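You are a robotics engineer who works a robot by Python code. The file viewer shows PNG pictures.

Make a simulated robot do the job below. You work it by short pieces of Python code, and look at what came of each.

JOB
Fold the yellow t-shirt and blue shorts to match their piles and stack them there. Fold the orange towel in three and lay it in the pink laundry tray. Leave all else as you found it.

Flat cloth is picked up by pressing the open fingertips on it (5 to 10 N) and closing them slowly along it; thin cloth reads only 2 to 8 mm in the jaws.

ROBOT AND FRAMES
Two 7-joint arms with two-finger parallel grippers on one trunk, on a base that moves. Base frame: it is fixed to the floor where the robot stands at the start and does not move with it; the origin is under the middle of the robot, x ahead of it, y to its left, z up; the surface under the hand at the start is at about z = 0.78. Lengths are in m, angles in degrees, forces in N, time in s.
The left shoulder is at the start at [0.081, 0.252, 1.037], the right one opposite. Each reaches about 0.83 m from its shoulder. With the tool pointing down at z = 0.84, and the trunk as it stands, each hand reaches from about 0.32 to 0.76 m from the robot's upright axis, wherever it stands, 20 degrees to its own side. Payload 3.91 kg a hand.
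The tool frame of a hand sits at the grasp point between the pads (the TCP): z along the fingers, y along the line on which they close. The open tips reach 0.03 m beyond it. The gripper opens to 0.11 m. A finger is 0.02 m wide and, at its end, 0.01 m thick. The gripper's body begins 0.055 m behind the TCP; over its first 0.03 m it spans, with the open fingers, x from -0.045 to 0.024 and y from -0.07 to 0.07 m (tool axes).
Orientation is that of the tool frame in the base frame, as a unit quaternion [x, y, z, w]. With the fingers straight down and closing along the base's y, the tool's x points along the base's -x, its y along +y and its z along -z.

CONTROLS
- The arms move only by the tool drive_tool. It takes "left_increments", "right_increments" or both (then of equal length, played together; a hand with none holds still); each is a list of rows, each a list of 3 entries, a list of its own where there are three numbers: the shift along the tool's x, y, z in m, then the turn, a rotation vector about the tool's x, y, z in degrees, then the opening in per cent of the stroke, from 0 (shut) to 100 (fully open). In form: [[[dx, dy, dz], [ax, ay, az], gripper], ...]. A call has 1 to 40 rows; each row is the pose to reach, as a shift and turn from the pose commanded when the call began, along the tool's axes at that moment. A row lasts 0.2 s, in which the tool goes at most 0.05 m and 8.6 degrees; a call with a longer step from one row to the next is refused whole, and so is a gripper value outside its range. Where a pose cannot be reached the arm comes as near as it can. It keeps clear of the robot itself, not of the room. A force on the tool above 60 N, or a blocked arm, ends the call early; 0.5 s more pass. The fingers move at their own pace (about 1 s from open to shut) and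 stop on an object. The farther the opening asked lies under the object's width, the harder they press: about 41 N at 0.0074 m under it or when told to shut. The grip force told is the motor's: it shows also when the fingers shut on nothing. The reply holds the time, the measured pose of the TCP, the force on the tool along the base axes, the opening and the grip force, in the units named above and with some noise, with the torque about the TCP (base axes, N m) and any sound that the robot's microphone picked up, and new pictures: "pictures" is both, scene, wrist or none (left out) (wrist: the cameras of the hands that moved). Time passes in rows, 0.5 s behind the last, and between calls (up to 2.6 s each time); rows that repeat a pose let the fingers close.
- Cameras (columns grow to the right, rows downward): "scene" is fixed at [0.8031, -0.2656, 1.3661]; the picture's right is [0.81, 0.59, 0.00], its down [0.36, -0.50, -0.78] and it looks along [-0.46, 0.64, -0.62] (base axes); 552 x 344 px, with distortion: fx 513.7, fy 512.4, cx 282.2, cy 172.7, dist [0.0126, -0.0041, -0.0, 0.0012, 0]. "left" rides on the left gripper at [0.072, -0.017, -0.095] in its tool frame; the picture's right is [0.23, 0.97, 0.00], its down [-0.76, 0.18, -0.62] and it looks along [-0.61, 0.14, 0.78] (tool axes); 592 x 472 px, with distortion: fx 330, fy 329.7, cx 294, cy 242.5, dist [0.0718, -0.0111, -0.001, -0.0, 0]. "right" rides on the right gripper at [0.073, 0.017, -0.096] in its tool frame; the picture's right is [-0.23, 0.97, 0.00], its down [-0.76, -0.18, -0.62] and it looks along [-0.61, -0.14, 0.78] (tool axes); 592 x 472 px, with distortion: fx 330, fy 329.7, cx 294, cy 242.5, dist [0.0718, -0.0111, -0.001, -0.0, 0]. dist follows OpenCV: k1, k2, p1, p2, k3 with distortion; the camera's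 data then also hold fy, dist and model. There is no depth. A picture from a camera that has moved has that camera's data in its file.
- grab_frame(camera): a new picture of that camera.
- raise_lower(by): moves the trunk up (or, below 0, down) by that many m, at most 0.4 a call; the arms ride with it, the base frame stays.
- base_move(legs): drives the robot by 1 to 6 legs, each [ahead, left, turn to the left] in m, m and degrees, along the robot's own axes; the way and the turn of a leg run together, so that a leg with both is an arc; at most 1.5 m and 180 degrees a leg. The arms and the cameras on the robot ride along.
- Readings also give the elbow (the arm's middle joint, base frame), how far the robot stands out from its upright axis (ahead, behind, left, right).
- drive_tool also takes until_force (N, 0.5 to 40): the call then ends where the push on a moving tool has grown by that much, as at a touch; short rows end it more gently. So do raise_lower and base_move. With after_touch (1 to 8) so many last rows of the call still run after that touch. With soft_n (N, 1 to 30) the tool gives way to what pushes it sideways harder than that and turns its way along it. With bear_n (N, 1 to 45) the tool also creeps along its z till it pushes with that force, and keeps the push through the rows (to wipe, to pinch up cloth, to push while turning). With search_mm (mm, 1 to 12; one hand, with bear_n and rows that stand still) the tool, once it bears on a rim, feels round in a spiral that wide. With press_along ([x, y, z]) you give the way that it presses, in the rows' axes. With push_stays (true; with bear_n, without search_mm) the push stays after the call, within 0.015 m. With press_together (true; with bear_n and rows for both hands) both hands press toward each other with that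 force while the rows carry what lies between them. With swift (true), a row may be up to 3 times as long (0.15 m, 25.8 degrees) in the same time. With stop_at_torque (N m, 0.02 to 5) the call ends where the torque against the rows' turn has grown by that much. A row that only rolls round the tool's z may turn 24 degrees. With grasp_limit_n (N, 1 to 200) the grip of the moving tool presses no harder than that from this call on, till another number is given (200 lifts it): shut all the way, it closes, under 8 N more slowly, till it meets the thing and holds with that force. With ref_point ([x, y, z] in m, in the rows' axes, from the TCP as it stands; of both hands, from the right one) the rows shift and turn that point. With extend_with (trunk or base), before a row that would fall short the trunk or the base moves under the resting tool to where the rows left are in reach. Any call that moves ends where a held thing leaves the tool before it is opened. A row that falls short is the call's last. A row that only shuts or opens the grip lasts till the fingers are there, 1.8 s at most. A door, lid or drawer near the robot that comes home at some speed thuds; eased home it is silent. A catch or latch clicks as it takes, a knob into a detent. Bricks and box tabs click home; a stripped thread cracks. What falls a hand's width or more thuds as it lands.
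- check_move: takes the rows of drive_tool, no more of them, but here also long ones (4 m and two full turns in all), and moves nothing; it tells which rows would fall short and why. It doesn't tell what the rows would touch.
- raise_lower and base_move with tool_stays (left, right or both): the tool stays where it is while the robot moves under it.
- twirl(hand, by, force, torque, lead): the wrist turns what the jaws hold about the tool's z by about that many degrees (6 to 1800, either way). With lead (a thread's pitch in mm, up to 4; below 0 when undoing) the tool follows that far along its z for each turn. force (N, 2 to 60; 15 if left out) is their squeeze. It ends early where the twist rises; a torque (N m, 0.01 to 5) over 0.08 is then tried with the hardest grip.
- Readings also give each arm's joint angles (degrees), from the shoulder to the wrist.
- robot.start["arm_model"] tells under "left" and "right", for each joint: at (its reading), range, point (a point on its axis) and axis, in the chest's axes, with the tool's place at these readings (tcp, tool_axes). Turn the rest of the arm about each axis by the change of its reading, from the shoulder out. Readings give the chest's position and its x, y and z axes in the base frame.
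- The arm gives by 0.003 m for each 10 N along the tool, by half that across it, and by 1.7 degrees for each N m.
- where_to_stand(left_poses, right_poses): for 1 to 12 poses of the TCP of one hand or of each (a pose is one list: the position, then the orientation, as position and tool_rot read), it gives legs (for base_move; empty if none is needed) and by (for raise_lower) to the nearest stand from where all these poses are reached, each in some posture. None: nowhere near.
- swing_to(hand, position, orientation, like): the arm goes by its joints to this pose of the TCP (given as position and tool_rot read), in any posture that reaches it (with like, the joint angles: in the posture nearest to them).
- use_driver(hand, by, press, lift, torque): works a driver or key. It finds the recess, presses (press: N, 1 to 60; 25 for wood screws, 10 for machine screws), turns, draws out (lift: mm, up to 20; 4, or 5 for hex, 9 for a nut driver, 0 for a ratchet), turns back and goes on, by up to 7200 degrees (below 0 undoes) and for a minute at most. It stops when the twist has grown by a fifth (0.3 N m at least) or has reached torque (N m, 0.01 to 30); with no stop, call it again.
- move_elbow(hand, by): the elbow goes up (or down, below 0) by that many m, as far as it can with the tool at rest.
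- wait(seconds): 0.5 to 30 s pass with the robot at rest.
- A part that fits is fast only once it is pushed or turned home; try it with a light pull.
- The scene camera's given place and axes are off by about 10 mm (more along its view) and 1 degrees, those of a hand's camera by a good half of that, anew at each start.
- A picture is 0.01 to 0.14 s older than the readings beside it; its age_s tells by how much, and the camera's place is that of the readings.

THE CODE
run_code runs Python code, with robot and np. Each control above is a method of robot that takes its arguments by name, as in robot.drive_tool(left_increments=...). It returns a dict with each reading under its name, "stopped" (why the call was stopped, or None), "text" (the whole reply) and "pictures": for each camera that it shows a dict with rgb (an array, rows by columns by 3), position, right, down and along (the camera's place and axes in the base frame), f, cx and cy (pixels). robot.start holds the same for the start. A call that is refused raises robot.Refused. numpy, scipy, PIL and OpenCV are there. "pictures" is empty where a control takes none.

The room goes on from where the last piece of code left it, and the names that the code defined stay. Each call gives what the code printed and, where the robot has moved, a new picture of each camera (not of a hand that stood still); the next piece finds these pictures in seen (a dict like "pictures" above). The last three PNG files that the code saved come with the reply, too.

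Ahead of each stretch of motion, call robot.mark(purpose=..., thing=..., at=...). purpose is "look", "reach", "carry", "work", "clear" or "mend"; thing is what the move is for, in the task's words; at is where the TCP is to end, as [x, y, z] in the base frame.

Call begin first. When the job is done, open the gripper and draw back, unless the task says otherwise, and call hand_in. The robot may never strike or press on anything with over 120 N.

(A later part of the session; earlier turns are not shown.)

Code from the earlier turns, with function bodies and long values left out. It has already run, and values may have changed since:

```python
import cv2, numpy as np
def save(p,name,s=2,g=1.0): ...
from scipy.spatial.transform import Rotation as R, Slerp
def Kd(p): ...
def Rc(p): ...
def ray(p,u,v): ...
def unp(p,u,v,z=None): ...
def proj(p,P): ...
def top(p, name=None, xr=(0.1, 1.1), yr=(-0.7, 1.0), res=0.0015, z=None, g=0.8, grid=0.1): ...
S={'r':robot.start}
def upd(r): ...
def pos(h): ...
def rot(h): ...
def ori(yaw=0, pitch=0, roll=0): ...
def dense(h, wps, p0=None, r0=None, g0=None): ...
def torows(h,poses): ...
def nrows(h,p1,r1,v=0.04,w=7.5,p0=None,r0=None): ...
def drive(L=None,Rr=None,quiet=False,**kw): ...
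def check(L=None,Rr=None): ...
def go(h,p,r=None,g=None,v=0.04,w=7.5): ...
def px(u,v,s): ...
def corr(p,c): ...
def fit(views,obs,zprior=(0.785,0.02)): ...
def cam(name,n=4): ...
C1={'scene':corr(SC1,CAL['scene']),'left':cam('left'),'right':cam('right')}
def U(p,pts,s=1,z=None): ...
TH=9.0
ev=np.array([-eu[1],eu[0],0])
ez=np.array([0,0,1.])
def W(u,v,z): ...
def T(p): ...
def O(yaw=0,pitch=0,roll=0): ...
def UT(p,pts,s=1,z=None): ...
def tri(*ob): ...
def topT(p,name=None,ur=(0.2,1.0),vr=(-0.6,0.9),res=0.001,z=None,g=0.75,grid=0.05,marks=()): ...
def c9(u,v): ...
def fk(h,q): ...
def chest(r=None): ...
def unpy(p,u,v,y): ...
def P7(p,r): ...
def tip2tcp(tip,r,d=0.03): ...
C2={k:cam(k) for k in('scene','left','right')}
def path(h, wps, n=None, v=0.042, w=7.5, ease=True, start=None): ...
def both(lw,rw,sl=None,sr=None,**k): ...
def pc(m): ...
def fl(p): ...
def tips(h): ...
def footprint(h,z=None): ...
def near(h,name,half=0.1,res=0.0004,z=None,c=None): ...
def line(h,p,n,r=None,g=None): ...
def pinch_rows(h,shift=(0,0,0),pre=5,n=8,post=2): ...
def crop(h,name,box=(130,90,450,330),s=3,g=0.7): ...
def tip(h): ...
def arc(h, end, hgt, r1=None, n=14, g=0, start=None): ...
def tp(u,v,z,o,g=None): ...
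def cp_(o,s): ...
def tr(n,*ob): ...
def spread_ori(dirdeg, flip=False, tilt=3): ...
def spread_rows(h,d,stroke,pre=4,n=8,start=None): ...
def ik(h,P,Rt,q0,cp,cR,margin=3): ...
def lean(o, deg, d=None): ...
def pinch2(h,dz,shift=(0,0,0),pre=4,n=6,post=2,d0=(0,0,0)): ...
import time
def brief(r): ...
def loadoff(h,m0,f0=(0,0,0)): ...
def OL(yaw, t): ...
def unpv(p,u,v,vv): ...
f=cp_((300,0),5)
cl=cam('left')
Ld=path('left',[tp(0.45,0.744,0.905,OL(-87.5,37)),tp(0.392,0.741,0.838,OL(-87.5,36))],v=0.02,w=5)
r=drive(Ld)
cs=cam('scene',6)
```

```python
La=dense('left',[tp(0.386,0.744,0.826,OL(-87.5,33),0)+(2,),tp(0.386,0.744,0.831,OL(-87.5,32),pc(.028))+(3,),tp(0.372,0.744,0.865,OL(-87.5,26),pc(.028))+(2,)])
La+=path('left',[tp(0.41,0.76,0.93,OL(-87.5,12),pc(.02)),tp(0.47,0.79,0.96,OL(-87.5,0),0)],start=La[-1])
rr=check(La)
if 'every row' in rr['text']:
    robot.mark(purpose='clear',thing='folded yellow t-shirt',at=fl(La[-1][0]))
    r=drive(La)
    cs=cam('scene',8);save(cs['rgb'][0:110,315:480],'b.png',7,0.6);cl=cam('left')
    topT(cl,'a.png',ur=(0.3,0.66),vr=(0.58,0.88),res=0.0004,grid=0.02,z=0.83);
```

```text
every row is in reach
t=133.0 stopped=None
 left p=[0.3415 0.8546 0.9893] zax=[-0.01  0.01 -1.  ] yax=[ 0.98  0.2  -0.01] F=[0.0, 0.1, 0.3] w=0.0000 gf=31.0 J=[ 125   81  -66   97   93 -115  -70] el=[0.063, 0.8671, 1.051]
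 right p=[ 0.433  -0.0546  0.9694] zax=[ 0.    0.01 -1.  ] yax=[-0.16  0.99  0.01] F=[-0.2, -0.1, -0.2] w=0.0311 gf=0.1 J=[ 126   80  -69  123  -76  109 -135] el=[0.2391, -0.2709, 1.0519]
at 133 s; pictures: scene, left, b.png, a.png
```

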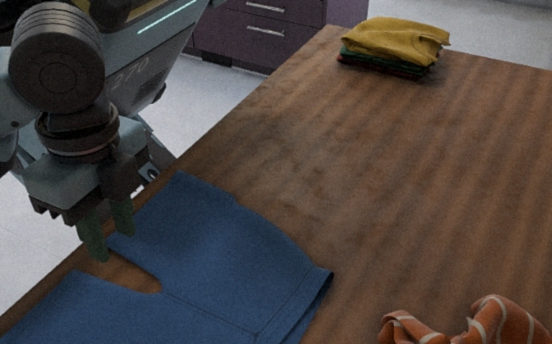

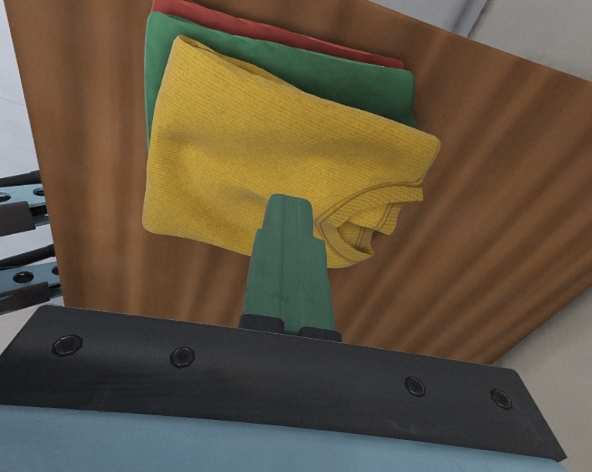

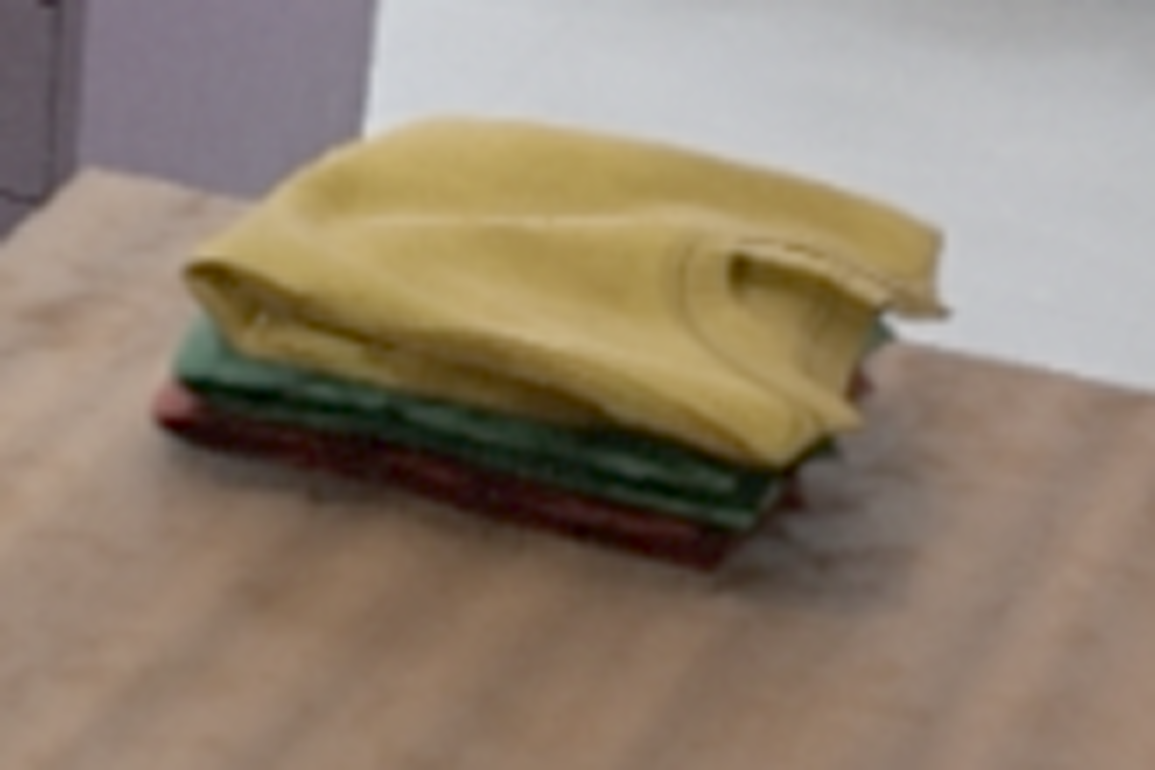

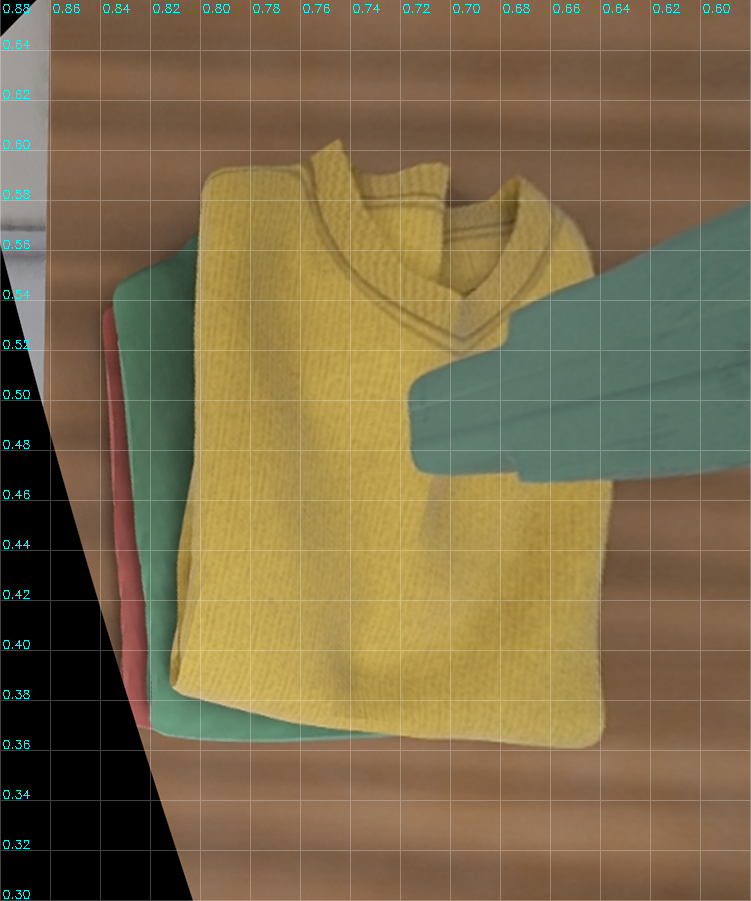

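```python
oL,dL=spread_ori(92.5,False,tilt=1.5)
La=path('left',[tp(0.525,0.705,0.87,oL,0),tp(0.525,0.70,0.828,oL,0)])
Ls=(tip2tcp(W(0.525,0.70,0.815),oL),oL)
Lb=dense('left',[(Ls[0],oL,0,1)],*La[-1])+spread_rows('left',dL,.105,3,9,Ls)
rr=check(La+Lb)
if 'every row' in rr['text']:
    robot.mark(purpose='work',thing='yellow t-shirt, smooth it on the pile',at=fl(Lb[-1][0]))
    r=drive(La,quiet=True)
    r=drive(Lb,bear_n=2)
    cs=cam('scene',8);save(cs['rgb'][0:110,315:480],'b.png',7,0.6);cl=cam('left')
```

```text
every row is in reach
t=139.4 stopped=None
 left p=[0.3986 0.8233 0.8653] zax=[-0.01  0.03 -1.  ] yax=[-0.2   0.98  0.03] F=[0.2, -0.8, 1.0] w=0.1049 gf=0.2 J=[113  75 -74  98  87 -97  25] el=[0.0971, 0.862, 1.0249]
 right p=[ 0.433  -0.0548  0.9694] zax=[ 0.    0.01 -1.  ] yax=[-0.16  0.99  0.01] F=[0.1, -0.4, 0.3] w=0.0311 gf=0.1 J=[ 126   80  -69  123  -76  109 -135] el=[0.2389, -0.271, 1.0533]
at 140 s; pictures: scene, left, b.png
```

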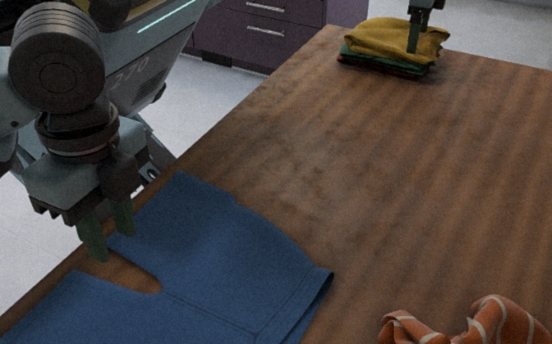

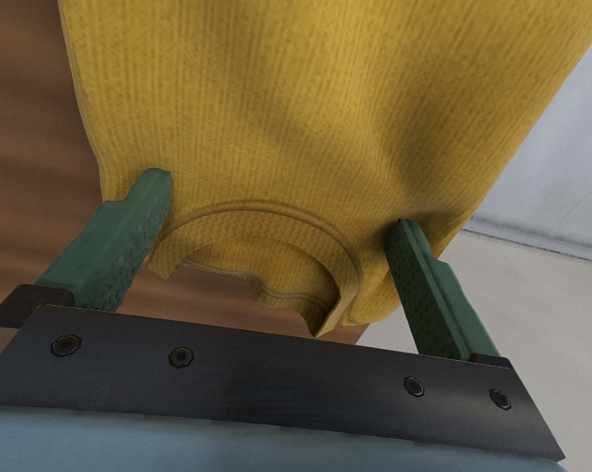

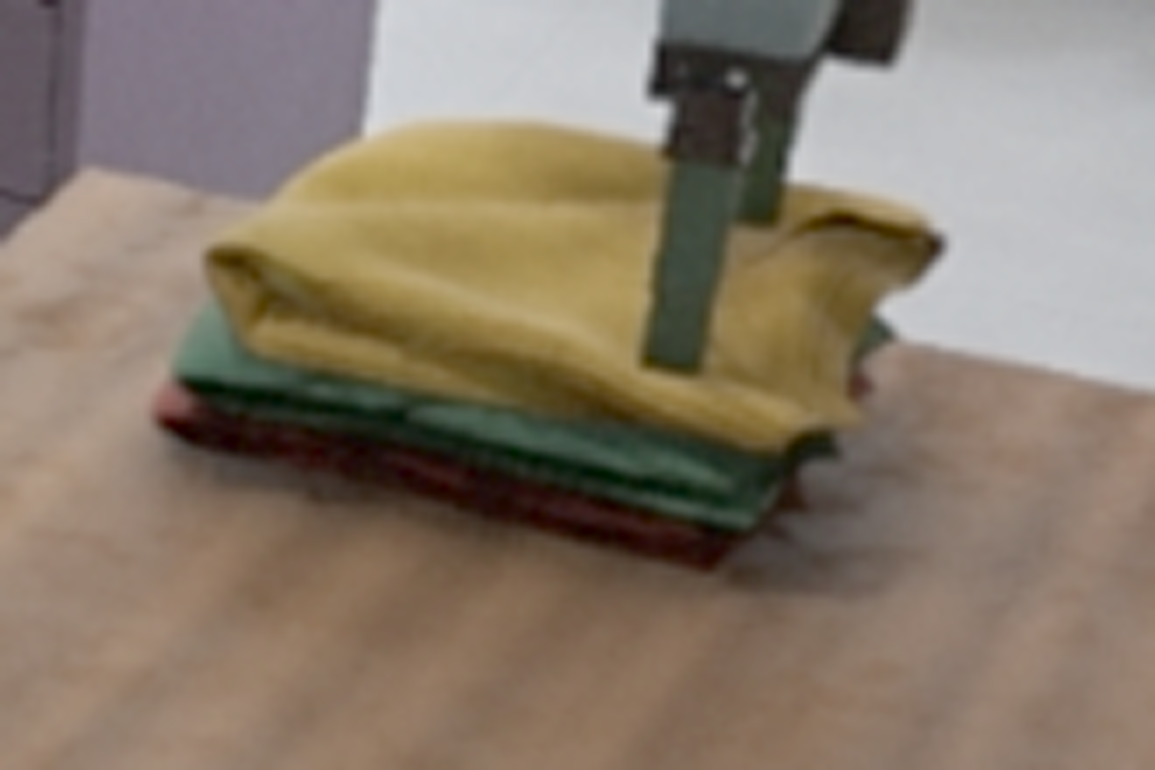

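```python
La=path('left',[(pos('left')+ez*0.04,None,None),tp(0.42,0.755,0.96,O(2.5),pc(.09))])
r=drive(La)
cs=cam('scene',8);save(cs['rgb'][0:110,315:480],'b.png',7,0.6);cl2=cam('left')
topT(cl2,'a.png',ur=(0.3,0.66),vr=(0.58,0.88),res=0.0004,grid=0.02,z=0.84);
```

```text
t=141.1 stopped=None
 left p=[0.2956 0.8124 0.9899] zax=[ 0. -0. -1.] yax=[-0.2   0.98 -0.  ] F=[-0.3, -0.3, 0.0] w=0.0897 gf=0.0 J=[ 121   88  -62  112  100 -114   29] el=[0.0201, 0.8681, 1.0511]
 right p=[ 0.4331 -0.0547  0.9693] zax=[ 0.    0.01 -1.  ] yax=[-0.16  0.99  0.01] F=[0.1, -0.2, 0.1] w=0.0311 gf=0.0 J=[ 126   80  -69  123  -76  109 -135] el=[0.2389, -0.271, 1.0533]
at 141 s; pictures: scene, left, b.png, a.png
```

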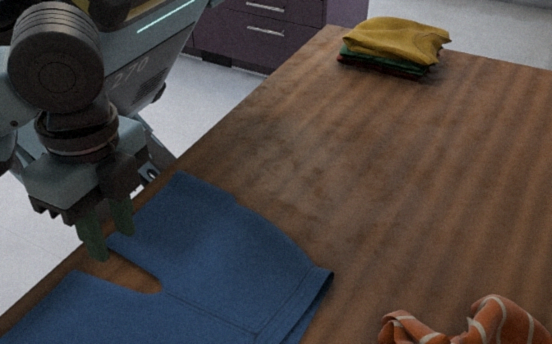

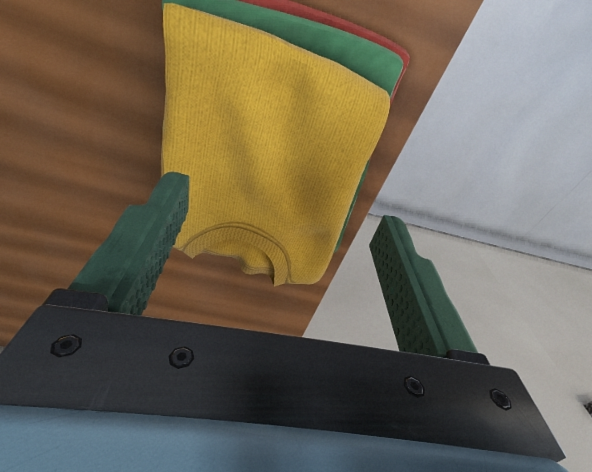

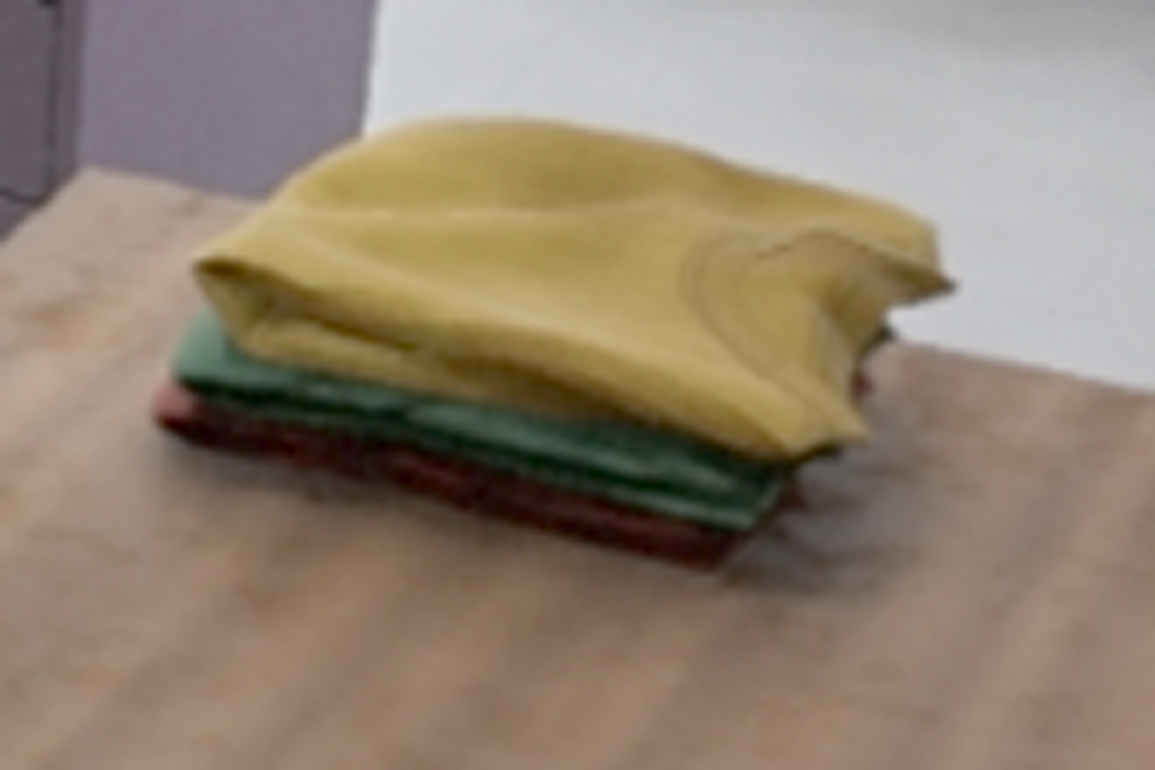

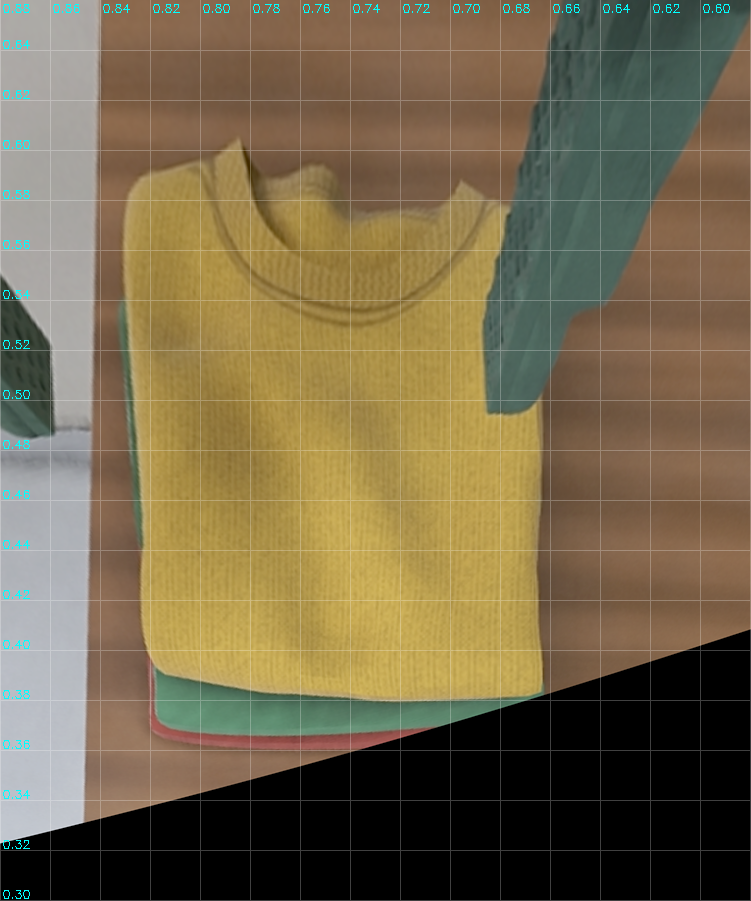

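```python
o=O(2.5)
robot.mark(purpose='work',thing='yellow t-shirt, pat the fold flat',at=fl(tip2tcp(W(0.40,0.745,0.83),o)))
r=drive(path('left',[tp(0.395,0.745,0.875,o,pc(.10)),tp(0.393,0.745,0.845,o)]),quiet=True)
r=drive([tp(0.393,0.745,0.835,o,pc(.10))]*6,bear_n=4);print(T(tip('left')))
La=path('left',[tp(0.40,0.745,0.875,o),tp(0.455,0.747,0.875,o),tp(0.46,0.747,0.845,o)],v=0.03)
r=drive(La,quiet=True)
r=drive([tp(0.46,0.747,0.838,o,pc(.10))]*6,bear_n=4);print(T(tip('left')))
r=drive(path('left',[tp(0.46,0.747,0.89,o),tp(0.45,0.66,0.95,O(-20),pc(.04))]),quiet=True)
cs=cam('scene',8);save(cs['rgb'][0:110,315:480],'b.png',7,0.6);cl2=cam('left')
topT(cl2,'a.png',ur=(0.3,0.66),vr=(0.58,0.88),res=0.0004,grid=0.02,z=0.84);
```

```text
t=144.2 stopped=None
 left p=[0.2717 0.7972 0.8626] zax=[-0.  0. -1.] yax=[-0.2   0.98  0.  ] F=[-0.2, -0.2, 3.1] w=0.0996 gf=0.1 J=[110  97 -75 124  92 -91  30] el=[-0.029, 0.8629, 1.0471]
 right p=[ 0.433  -0.0548  0.9694] zax=[ 0.    0.01 -1.  ] yax=[-0.16  0.99  0.01] F=[0.0, -0.2, -0.4] w=0.0311 gf=0.1 J=[ 126   80  -69  123  -76  109 -135] el=[0.24, -0.271, 1.051]
   ! left_mean force : [-0.26, -0.13, 2.01]
   ! right_mean force : [-0.03, -0.03, -0.26]
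[0.39294792 0.74494826 0.8326003 ]
t=147.3 stopped=None
 left p=[0.3376 0.8096 0.8652] zax=[ 0.    0.01 -1.  ] yax=[-0.2   0.98  0.01] F=[-0.3, 0.0, 2.6] w=0.0996 gf=0.0 J=[108  86 -70 112  90 -94  28] el=[0.0348, 0.869, 1.0321]
 right p=[ 0.4329 -0.0548  0.9694] zax=[ 0.    0.01 -1.  ] yax=[-0.16  0.99  0.01] F=[-0.1, -0.2, 0.0] w=0.0311 gf=0.0 J=[ 126   80  -69  123  -76  109 -135] el=[0.24, -0.271, 1.051]
   ! left_mean force : [-0.37, 0.05, 1.73]
   ! right_mean force : [-0.01, -0.18, -0.16]
[0.4602301  0.74711277 0.83520174]
at 149 s; pictures: scene, left, b.png, a.png
```

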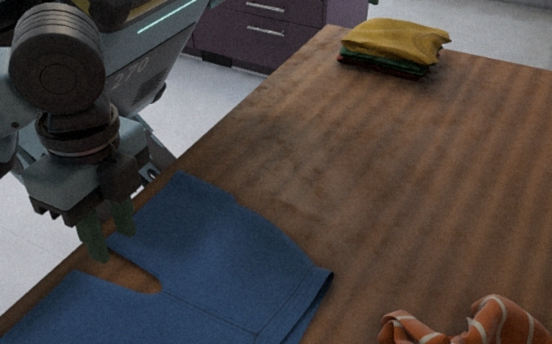

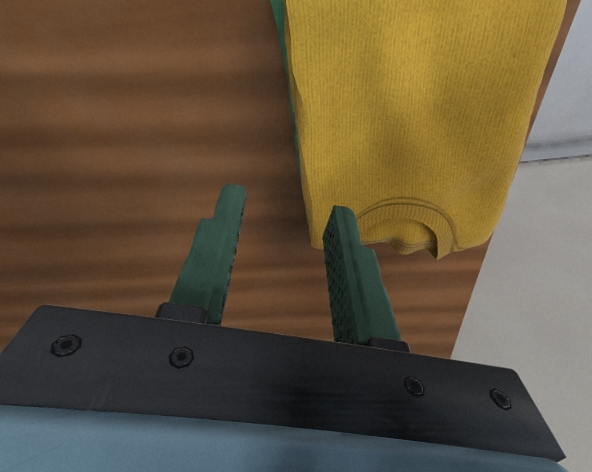

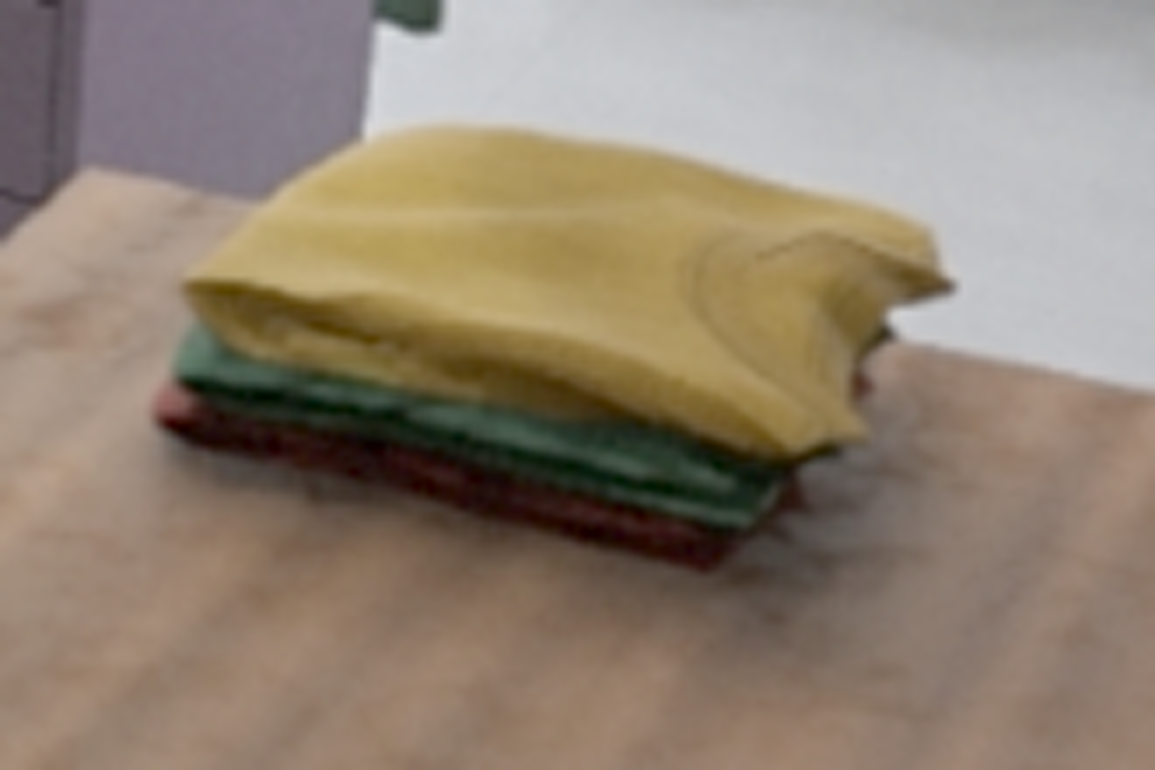

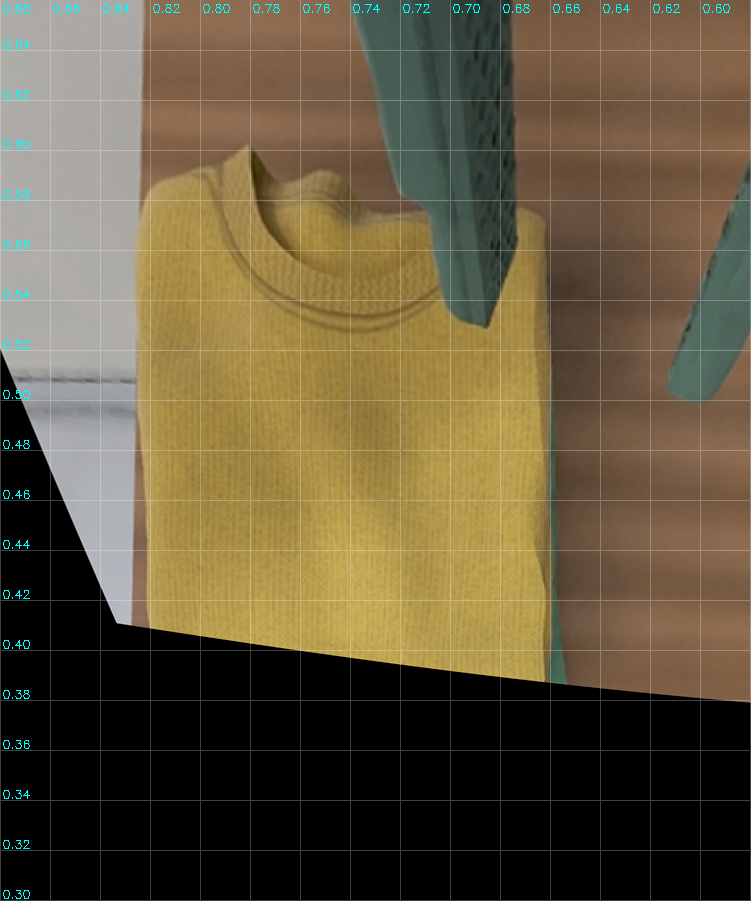

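```python
c=C2['right'];save(c['rgb'][0:120,0:200],'a.png',5,1.3)
save(C1['right']['rgb'][0:340,0:330],'b.png',3,1.5)
UT(c,dict(b1=(105,0),b2=(152,60),b3=(138,0),b4=(172,48)),2,z=0.0)
UT(c,dict(b1=(105,0),b2=(152,60)),2,z=0.08)
cr=cam('right');SH=cr
topT(cr,'c.png',ur=(0.2,0.8),vr=(-0.6,0.25),res=0.0007,z=0.782);
for n,a,b in[('waistL',px(628,344,2),px(225,484,2)),('waistR',px(476,401,2),px(101,527,2)),('nearL',px(513,62,2),px(33,277,2))]: tr(n,(C1['right'],a),(C2['right'],b))
```

```text
b1 [ 0.022 -0.595  0.   ]
b2 [ 0.105 -0.583  0.   ]
b3 [ 0.038 -0.547  0.   ]
b4 [ 0.103 -0.542  0.   ]
b1 [ 0.041 -0.55   0.08 ]
b2 [ 0.119 -0.54   0.08 ]
waistL [ 0.514 -0.31   0.8  ] [np.float64(0.1), np.float64(0.1)]
waistR [ 0.513 -0.44   0.803] [np.float64(0.5), np.float64(0.4)]
nearL [ 0.321 -0.315  0.804] [np.float64(0.4), np.float64(0.2)]
at 149 s; pictures: a.png, b.png, c.png
```

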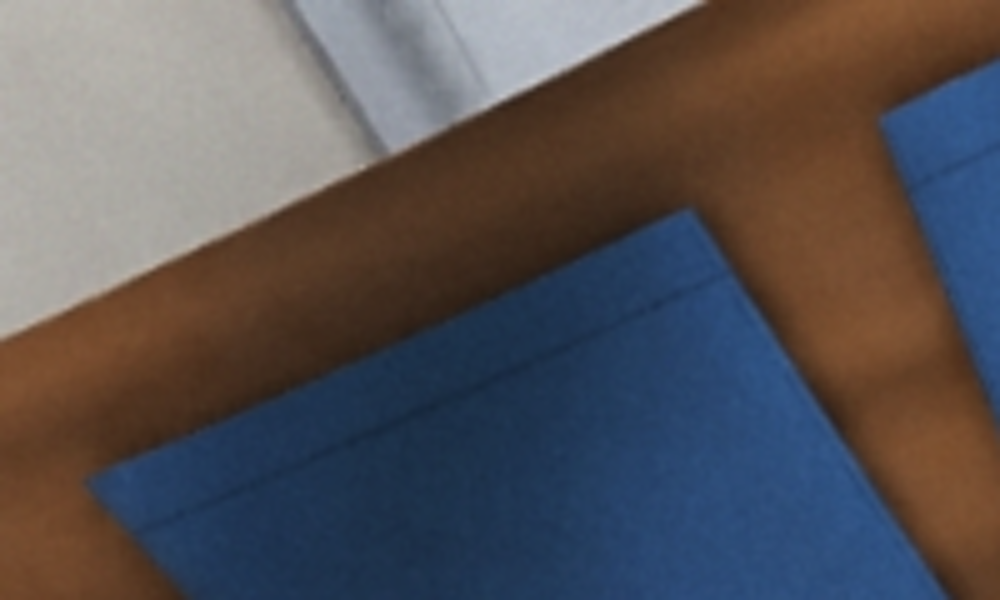

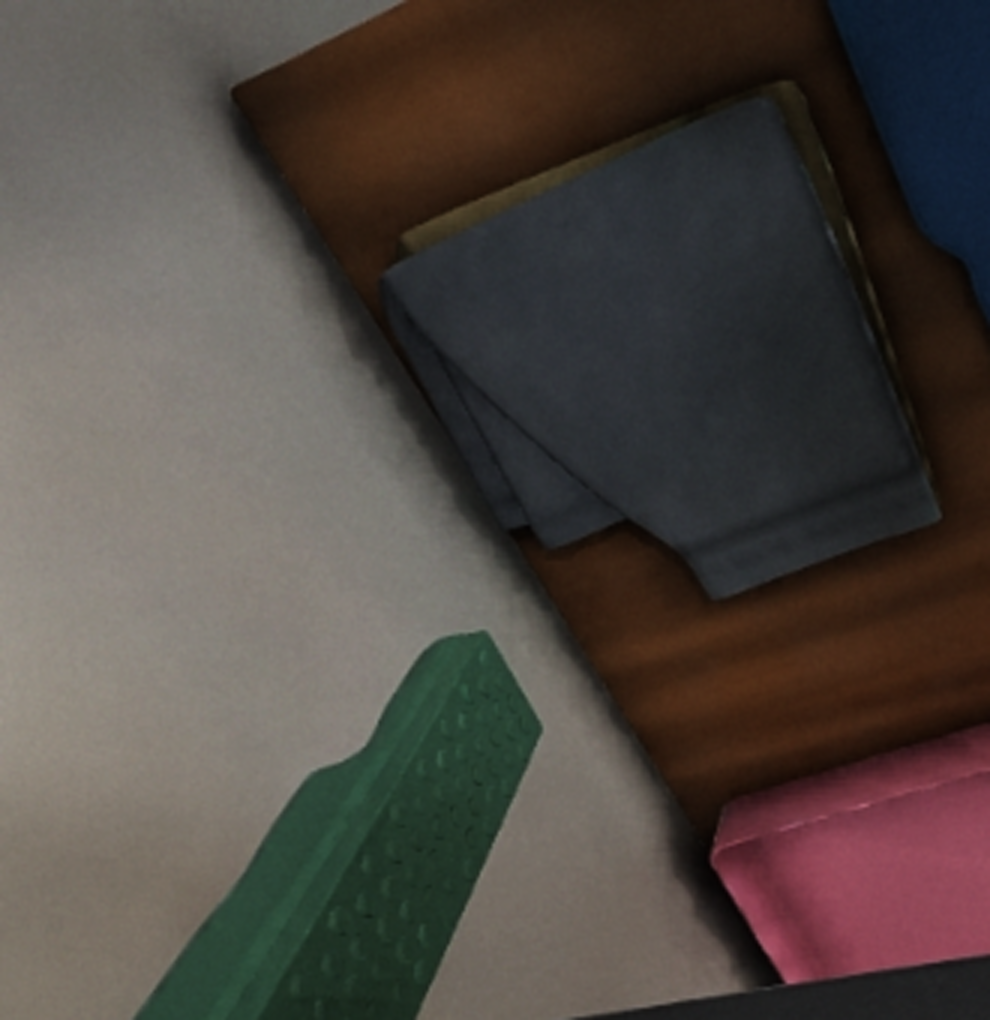

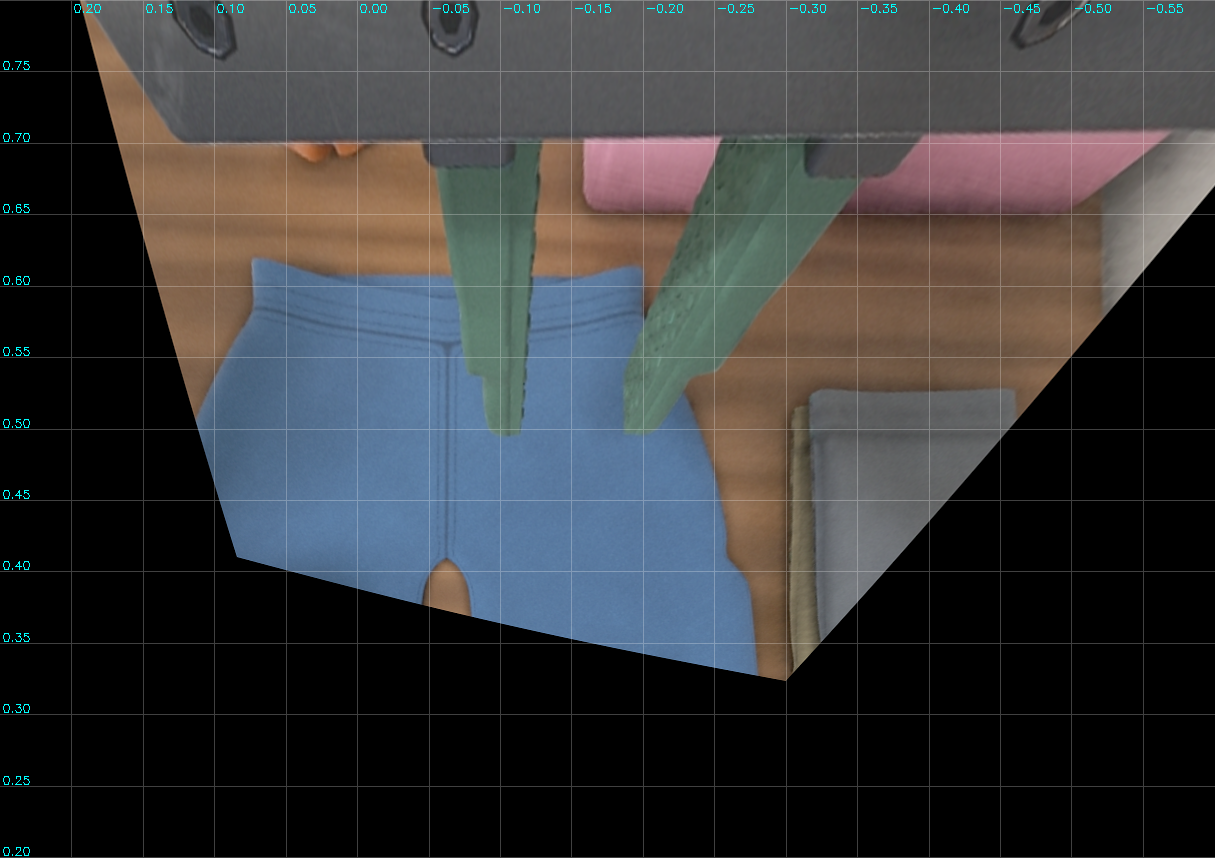

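```python
import re
def stand():
    x,y,h=S['r']['robot x, y, heading'];t=T([x,y,0]);return t[0],t[1],h-TH
def emul(ps,st):
    # a pose (base frame) as it would lie from the present stand if the robot stood at st
    u0,v0,h0=stand();Rz=R.from_euler('z',h0-st[2],degrees=True)
    return (W(u0,v0,0)+Rz.apply(ps[0]-W(st[0],st[1],0)),Rz*ps[1],ps[2])
def up(ps,dz): return (ps[0]+ez*dz,ps[1],ps[2])
def chk(L,Rr):
    a={}
    if L is not None:a['left_increments']=torows('left',L)
    if Rr is not None:a['right_increments']=torows('right',Rr)
    r=robot.check_move(**a);bad={}
    for h in('left','right'):
        t=r.get(h+' hand would fall short')
        if t: bad[h]=([int(x) for x in re.findall(r'\d+',t.split('(')[0])],t)
    return bad
def feas(Lp,Rp,st):
    L=[emul(p,st) for p in Lp];Rr=[emul(p,st) for p in Rp]
    L=[up(L[0],0.08)]+L;Rr=[up(Rr[0],0.08)]+Rr
    b=chk(L,Rr);n=len(L)
    s=''.join(h[0].upper() for h in b if n in b[h][0])
    return s or '.'
print(stand())
oF,oN=O(0,-8),O(0,10)
poses={'start':(tp(0.56,0.065,0.782,oF,30),tp(0.335,0.13,0.782,oN,30)),'end':(tp(0.56,-0.18,0.80,lean(oF,40,ev),0),tp(0.335,-0.25,0.80,lean(oN,40,ev),0))}
t0=time.time()
vs=np.arange(-0.35,0.36,0.07)
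print('v0      ',' '.join('%5.2f'%v for v in vs))
for asg in('far=right','far=left'):
  for u0 in(-0.05,):
    for h in(-20,0,20):
        for k,(f,n_) in poses.items():
            Lp,Rp=(n_,f) if asg=='far=right' else (f,n_)
            print('        ',' '.join('%5s'%feas([Lp],[Rp],(u0,v,h)) for v in vs),asg,u0,h,k,round(time.time()-t0))
```

```text
(np.float64(0.03318768685682839), np.float64(0.2696278684429581), -0.1999999999999993)
v0       -0.35 -0.28 -0.21 -0.14 -0.07  0.00  0.07  0.14  0.21  0.28  0.35
             R     R    LR    LR    LR    LR    LR     R     R     R    LR far=right -0.05 -20 start 4
             R     R    LR    LR    LR    LR    LR    LR    LR    LR    LR far=right -0.05 -20 end 11
             R     R     R     R     R     R     .     .     .     .     L far=right -0.05 0 start 13
             .     .     L     L     L     L     L     L    LR    LR    LR far=right -0.05 0 end 17
             R     R     R     .     .     .     .     .     L     L     L far=right -0.05 20 start 19
             L     L     L     L     L     L     L     L    LR    LR    LR far=right -0.05 20 end 25
             R     R     R     R     R     R     R     .     .     .     L far=left -0.05 -20 start 28
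             .     .     .     .     L     L     L     L     L    LR    LR far=left -0.05 -20 end 31
             R     R     R     R     R     .     .     L     L     L     L far=left -0.05 0 start 34
             .     L     L     L     L     L     L     L    LR    LR    LR far=left -0.05 0 end 39
            LR    LR     L    LR    LR     L     L     L    LR    LR    LR far=left -0.05 20 start 44
            LR    LR    LR    LR    LR     L     L     L    LR    LR    LR far=left -0.05 20 end 51
at 149 s; pictures: scene
```

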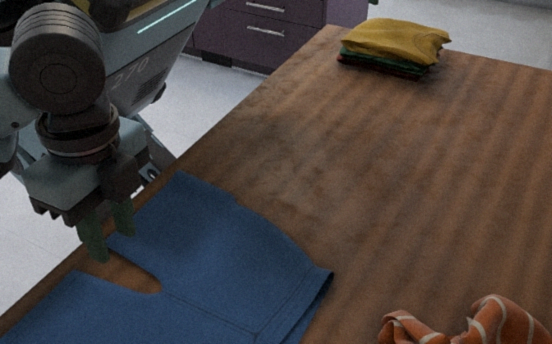

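```python
vs=[-0.28,-0.21,-0.14,-0.07,0.0]
print('        ',' '.join('%5.2f'%v for v in vs))
for u0,h in[(-0.05,0),(-0.05,-8),(-0.09,0)]:
  for rf,rn,lf,ln in[(40,40,-8,0),(40,25,-8,10),(40,25,-8,0),(45,15,0,5)]:
    f=tp(0.56,-0.18,0.80,lean(O(0,lf),rf,ev),0);n_=tp(0.335,-0.25,0.80,lean(O(0,ln),rn,ev),0)
    print('        ',' '.join('%5s'%feas([n_],[f],(u0,v,h)) for v in vs),u0,h,rf,rn,lf,ln)
f=tp(0.56,-0.18,0.80,lean(oF,40,ev),0);n_=tp(0.335,-0.25,0.80,lean(oN,40,ev),0)
st=(-0.05,-0.18,0)
print(chk([up(emul(n_,st),.08),emul(n_,st)],[up(emul(f,st),.08),emul(f,st)]))
```

```text
-0.28 -0.21 -0.14 -0.07  0.00
             .     L     L     L     L -0.05 0 40 40 -8 0
             .     .     L     L     L -0.05 0 40 25 -8 10
             .     .     L     L     L -0.05 0 40 25 -8 0
             .     .     .     L     L -0.05 0 45 15 0 5
            LR     L     L     L     L -0.05 -8 40 40 -8 0
             R     .     .     L     L -0.05 -8 40 25 -8 10
             R     .     .     L     L -0.05 -8 40 25 -8 0
             .     .     .     L     L -0.05 -8 45 15 0 5
             L     L     L     L     L -0.09 0 40 40 -8 0
             .     .     L     L     L -0.09 0 40 25 -8 10
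             .     .     L     L     L -0.09 0 40 25 -8 0
             .     .     .     L     L -0.09 0 45 15 0 5
{'left': ([1, 2], "row 1, 2 (row 1: the arm would meet the robot's body; short by 0.06 m and 5.0 degrees; no clear posture reaches the last pose from here; it does with the base -0.071 m ahead and -0.071 to the left; it does with the tool turned by [-15.0, -1.0, -2.0] degrees about the base axes; with extend_with the robot looks for a place from which the rows are in reach)")}
at 149 s; pictures: scene
```

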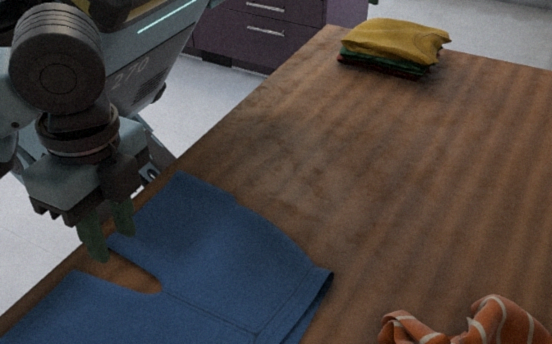

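```python
print(stand(),T(pos('left')),T(pos('right')))
oF,oN=O(0,-4),O(0,8)
D=0.20
for u0 in(-0.04,):
    f0,n0=tp(0.56,0.062,0.782,oF,30),tp(0.335,0.13,0.782,oN,30)
    f1,n1=tp(0.56,0.047+D,0.79,oF,0),tp(0.335,0.116+D,0.79,oN,0)
    fa,na=tp(0.56,-0.07+D,0.88,lean(oF,25,ev),0),tp(0.335,-0.06+D,0.925,lean(oN,2,ev),0)
    fe,ne=tp(0.56,-0.172+D,0.80,lean(oF,45,ev),0),tp(0.335,-0.24+D,0.80,lean(oN,28,ev),0)
    print('start',feas([n0],[f0],(u0,0.27,0)),'drag',feas([n0,n1],[f0,f1],(u0,0.27,0)),'apex',feas([n0,n1,na],[f0,f1,fa],(u0,0.27,0)))
    for v in(0.04,0.01,-0.02): print(v,'apex2',feas([na],[fa],(u0,v,0)),'end',feas([na,ne],[fa,fe],(u0,v,0)))
topT(C2['right'],'a.png',ur=(0.24,0.66),vr=(-0.32,0.22),res=0.0005,grid=0.02,z=0.781);
topT(cam('scene'),'b.png',ur=(0.24,0.66),vr=(-0.1,0.22),res=0.0005,grid=0.02,z=0.779);
```

```text
(np.float64(0.03318768685682839), np.float64(0.2696278684429581), -0.1999999999999993) [0.45046517 0.66046312 0.9803    ] [ 0.41924214 -0.12158078  0.9693    ]
start . drag . apex .
0.04 apex2 . end L
0.01 apex2 . end .
-0.02 apex2 . end .
at 149 s; pictures: scene, a.png, b.png
```

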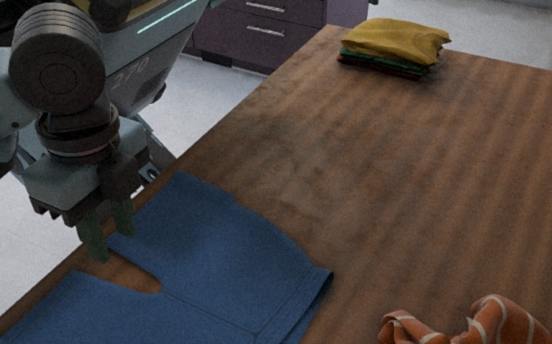

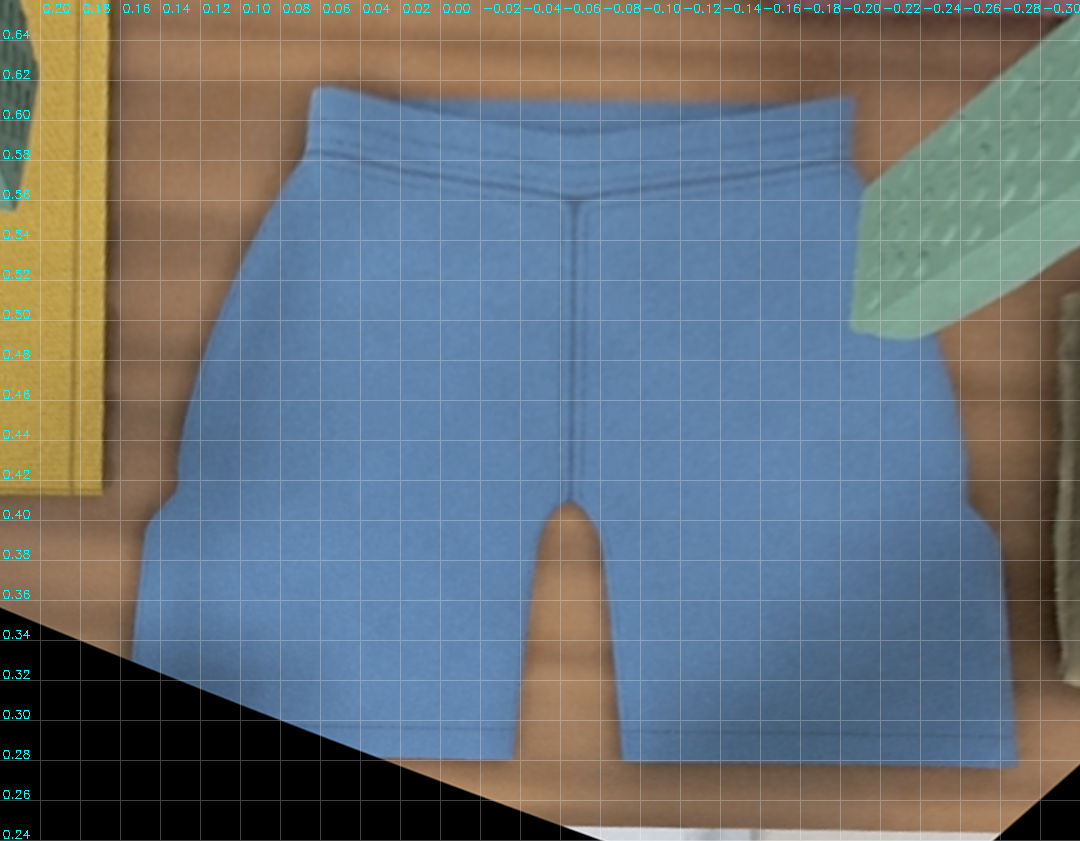

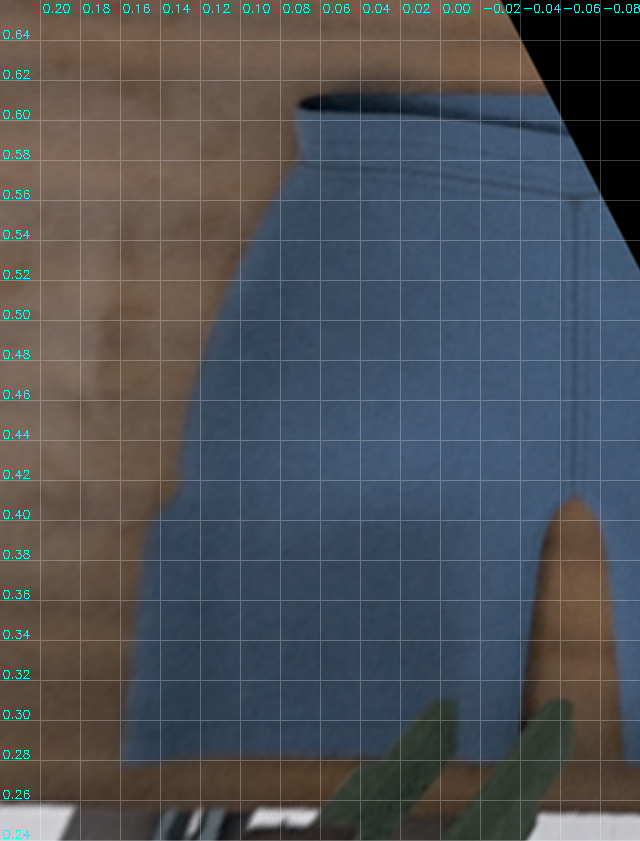

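```python
robot.mark(purpose='reach',thing='blue shorts, left side seam',at=fl(W(0.56,0.06,0.81)))
r=upd(robot.base_move(legs=[[-0.073,0.0,0.0]]));print(r['stopped'],stand())
n=18
La=path('left',[tp(0.35,0.20,0.87,oN,pc(.032)),tp(0.33,0.131,0.797,oN)],n=n)
Ra=path('right',[tp(0.55,0.04,0.87,oF,pc(.032)),tp(0.56,0.059,0.797,oF)],n=n)
rr=check(La,Ra)
if 'every row' in rr['text']:
    r=drive(La,Ra)
    near('left','a.png',0.07,0.0003,z=0.783);near('right','b.png',0.07,0.0003,z=0.783);
```

```text
None (np.float64(-0.04113892058382543), np.float64(0.2695542045919479), -0.40000000000000036)
every row is in reach
t=154.1 stopped=None
 left p=[0.3012 0.1799 0.8271] zax=[ 0.13  0.02 -0.99] yax=[-0.15  0.99 -0.  ] F=[-0.3, -0.3, 0.1] w=0.0338 gf=0.1 J=[123 -10 -93  97  81 -90 108] el=[0.293, 0.484, 1.0309]
 right p=[0.5459 0.1458 0.8263] zax=[-0.07 -0.01 -1.  ] yax=[-0.16  0.99 -0.  ] F=[0.4, -0.1, 0.4] w=0.0311 gf=0.0 J=[ 120   33  -87   78  -91   93 -135] el=[0.354, -0.0821, 1.018]
at 154 s; pictures: scene, right, left, a.png, b.png
```

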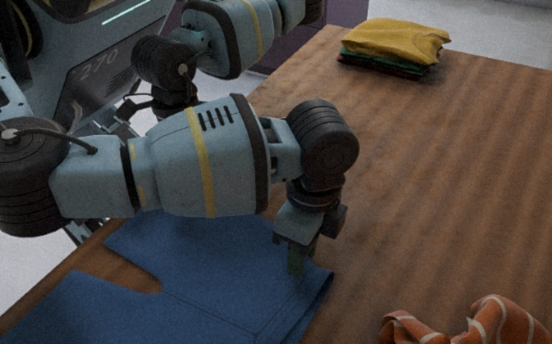

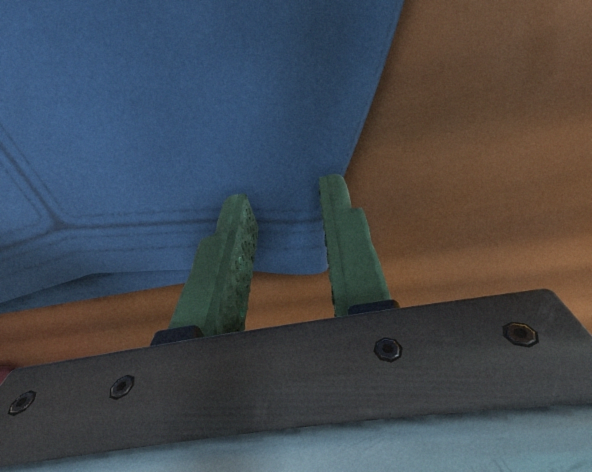

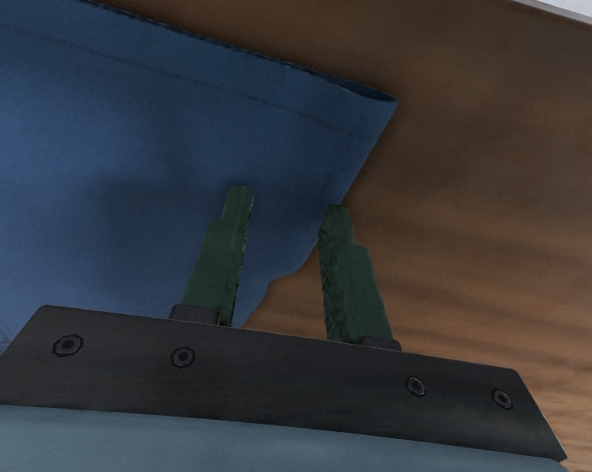

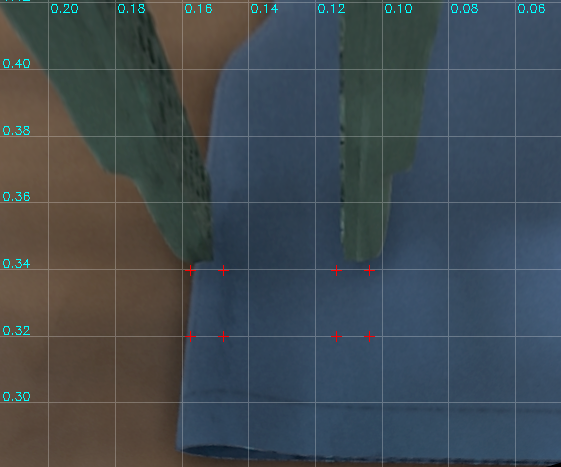

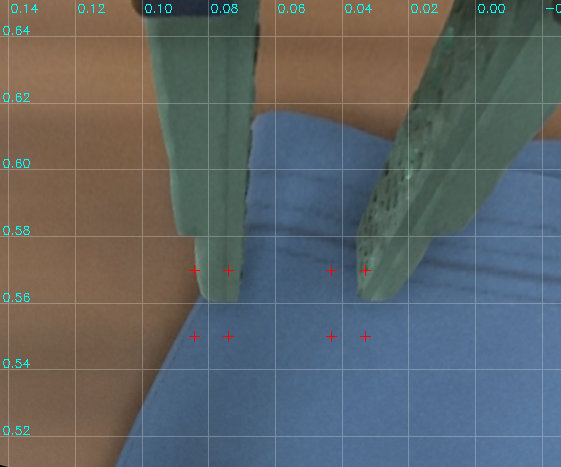

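```python
M0={h:np.array(S['r'][h+'_moment']) for h in('left','right')};F0={h:np.array(S['r'][h+'_contact_force']) for h in('left','right')}
La=dense('left',[tp(0.33,0.130,0.785,oN)+(2,)]);Ra=dense('right',[tp(0.555,0.060,0.784,oF)+(2,)])
r=drive(La+[La[-1]]*3,Ra+[Ra[-1]]*3,bear_n=7)
for h in('left','right'): print(h,loadoff(h,M0[h],F0[h]),T(tip(h)))
```

```text
t=155.2 stopped=None
 left p=[0.3014 0.1794 0.8126] zax=[ 0.14  0.02 -0.99] yax=[-0.16  0.99 -0.01] F=[0.2, 0.5, 9.1] w=0.0306 gf=0.8 J=[121 -10 -94  97  79 -89 108] el=[0.293, 0.4828, 1.022]
 right p=[0.5405 0.1467 0.8094] zax=[-0.06 -0.01 -1.  ] yax=[-0.16  0.99 -0.  ] F=[1.5, 0.6, 7.6] w=0.0311 gf=0.1 J=[ 118   33  -88   79  -92   91 -134] el=[0.3519, -0.0851, 1.0091]
   ! left_mean force : [-0.14, 0.76, 9.79]
   ! right_mean force : [1.54, 0.2, 6.92]
left -0.01618307278832023 [0.33006462 0.12988181 0.78291179]
right -0.01951670254760149 [0.55486171 0.06025319 0.77946245]
at 155 s; pictures: scene, right, left
```

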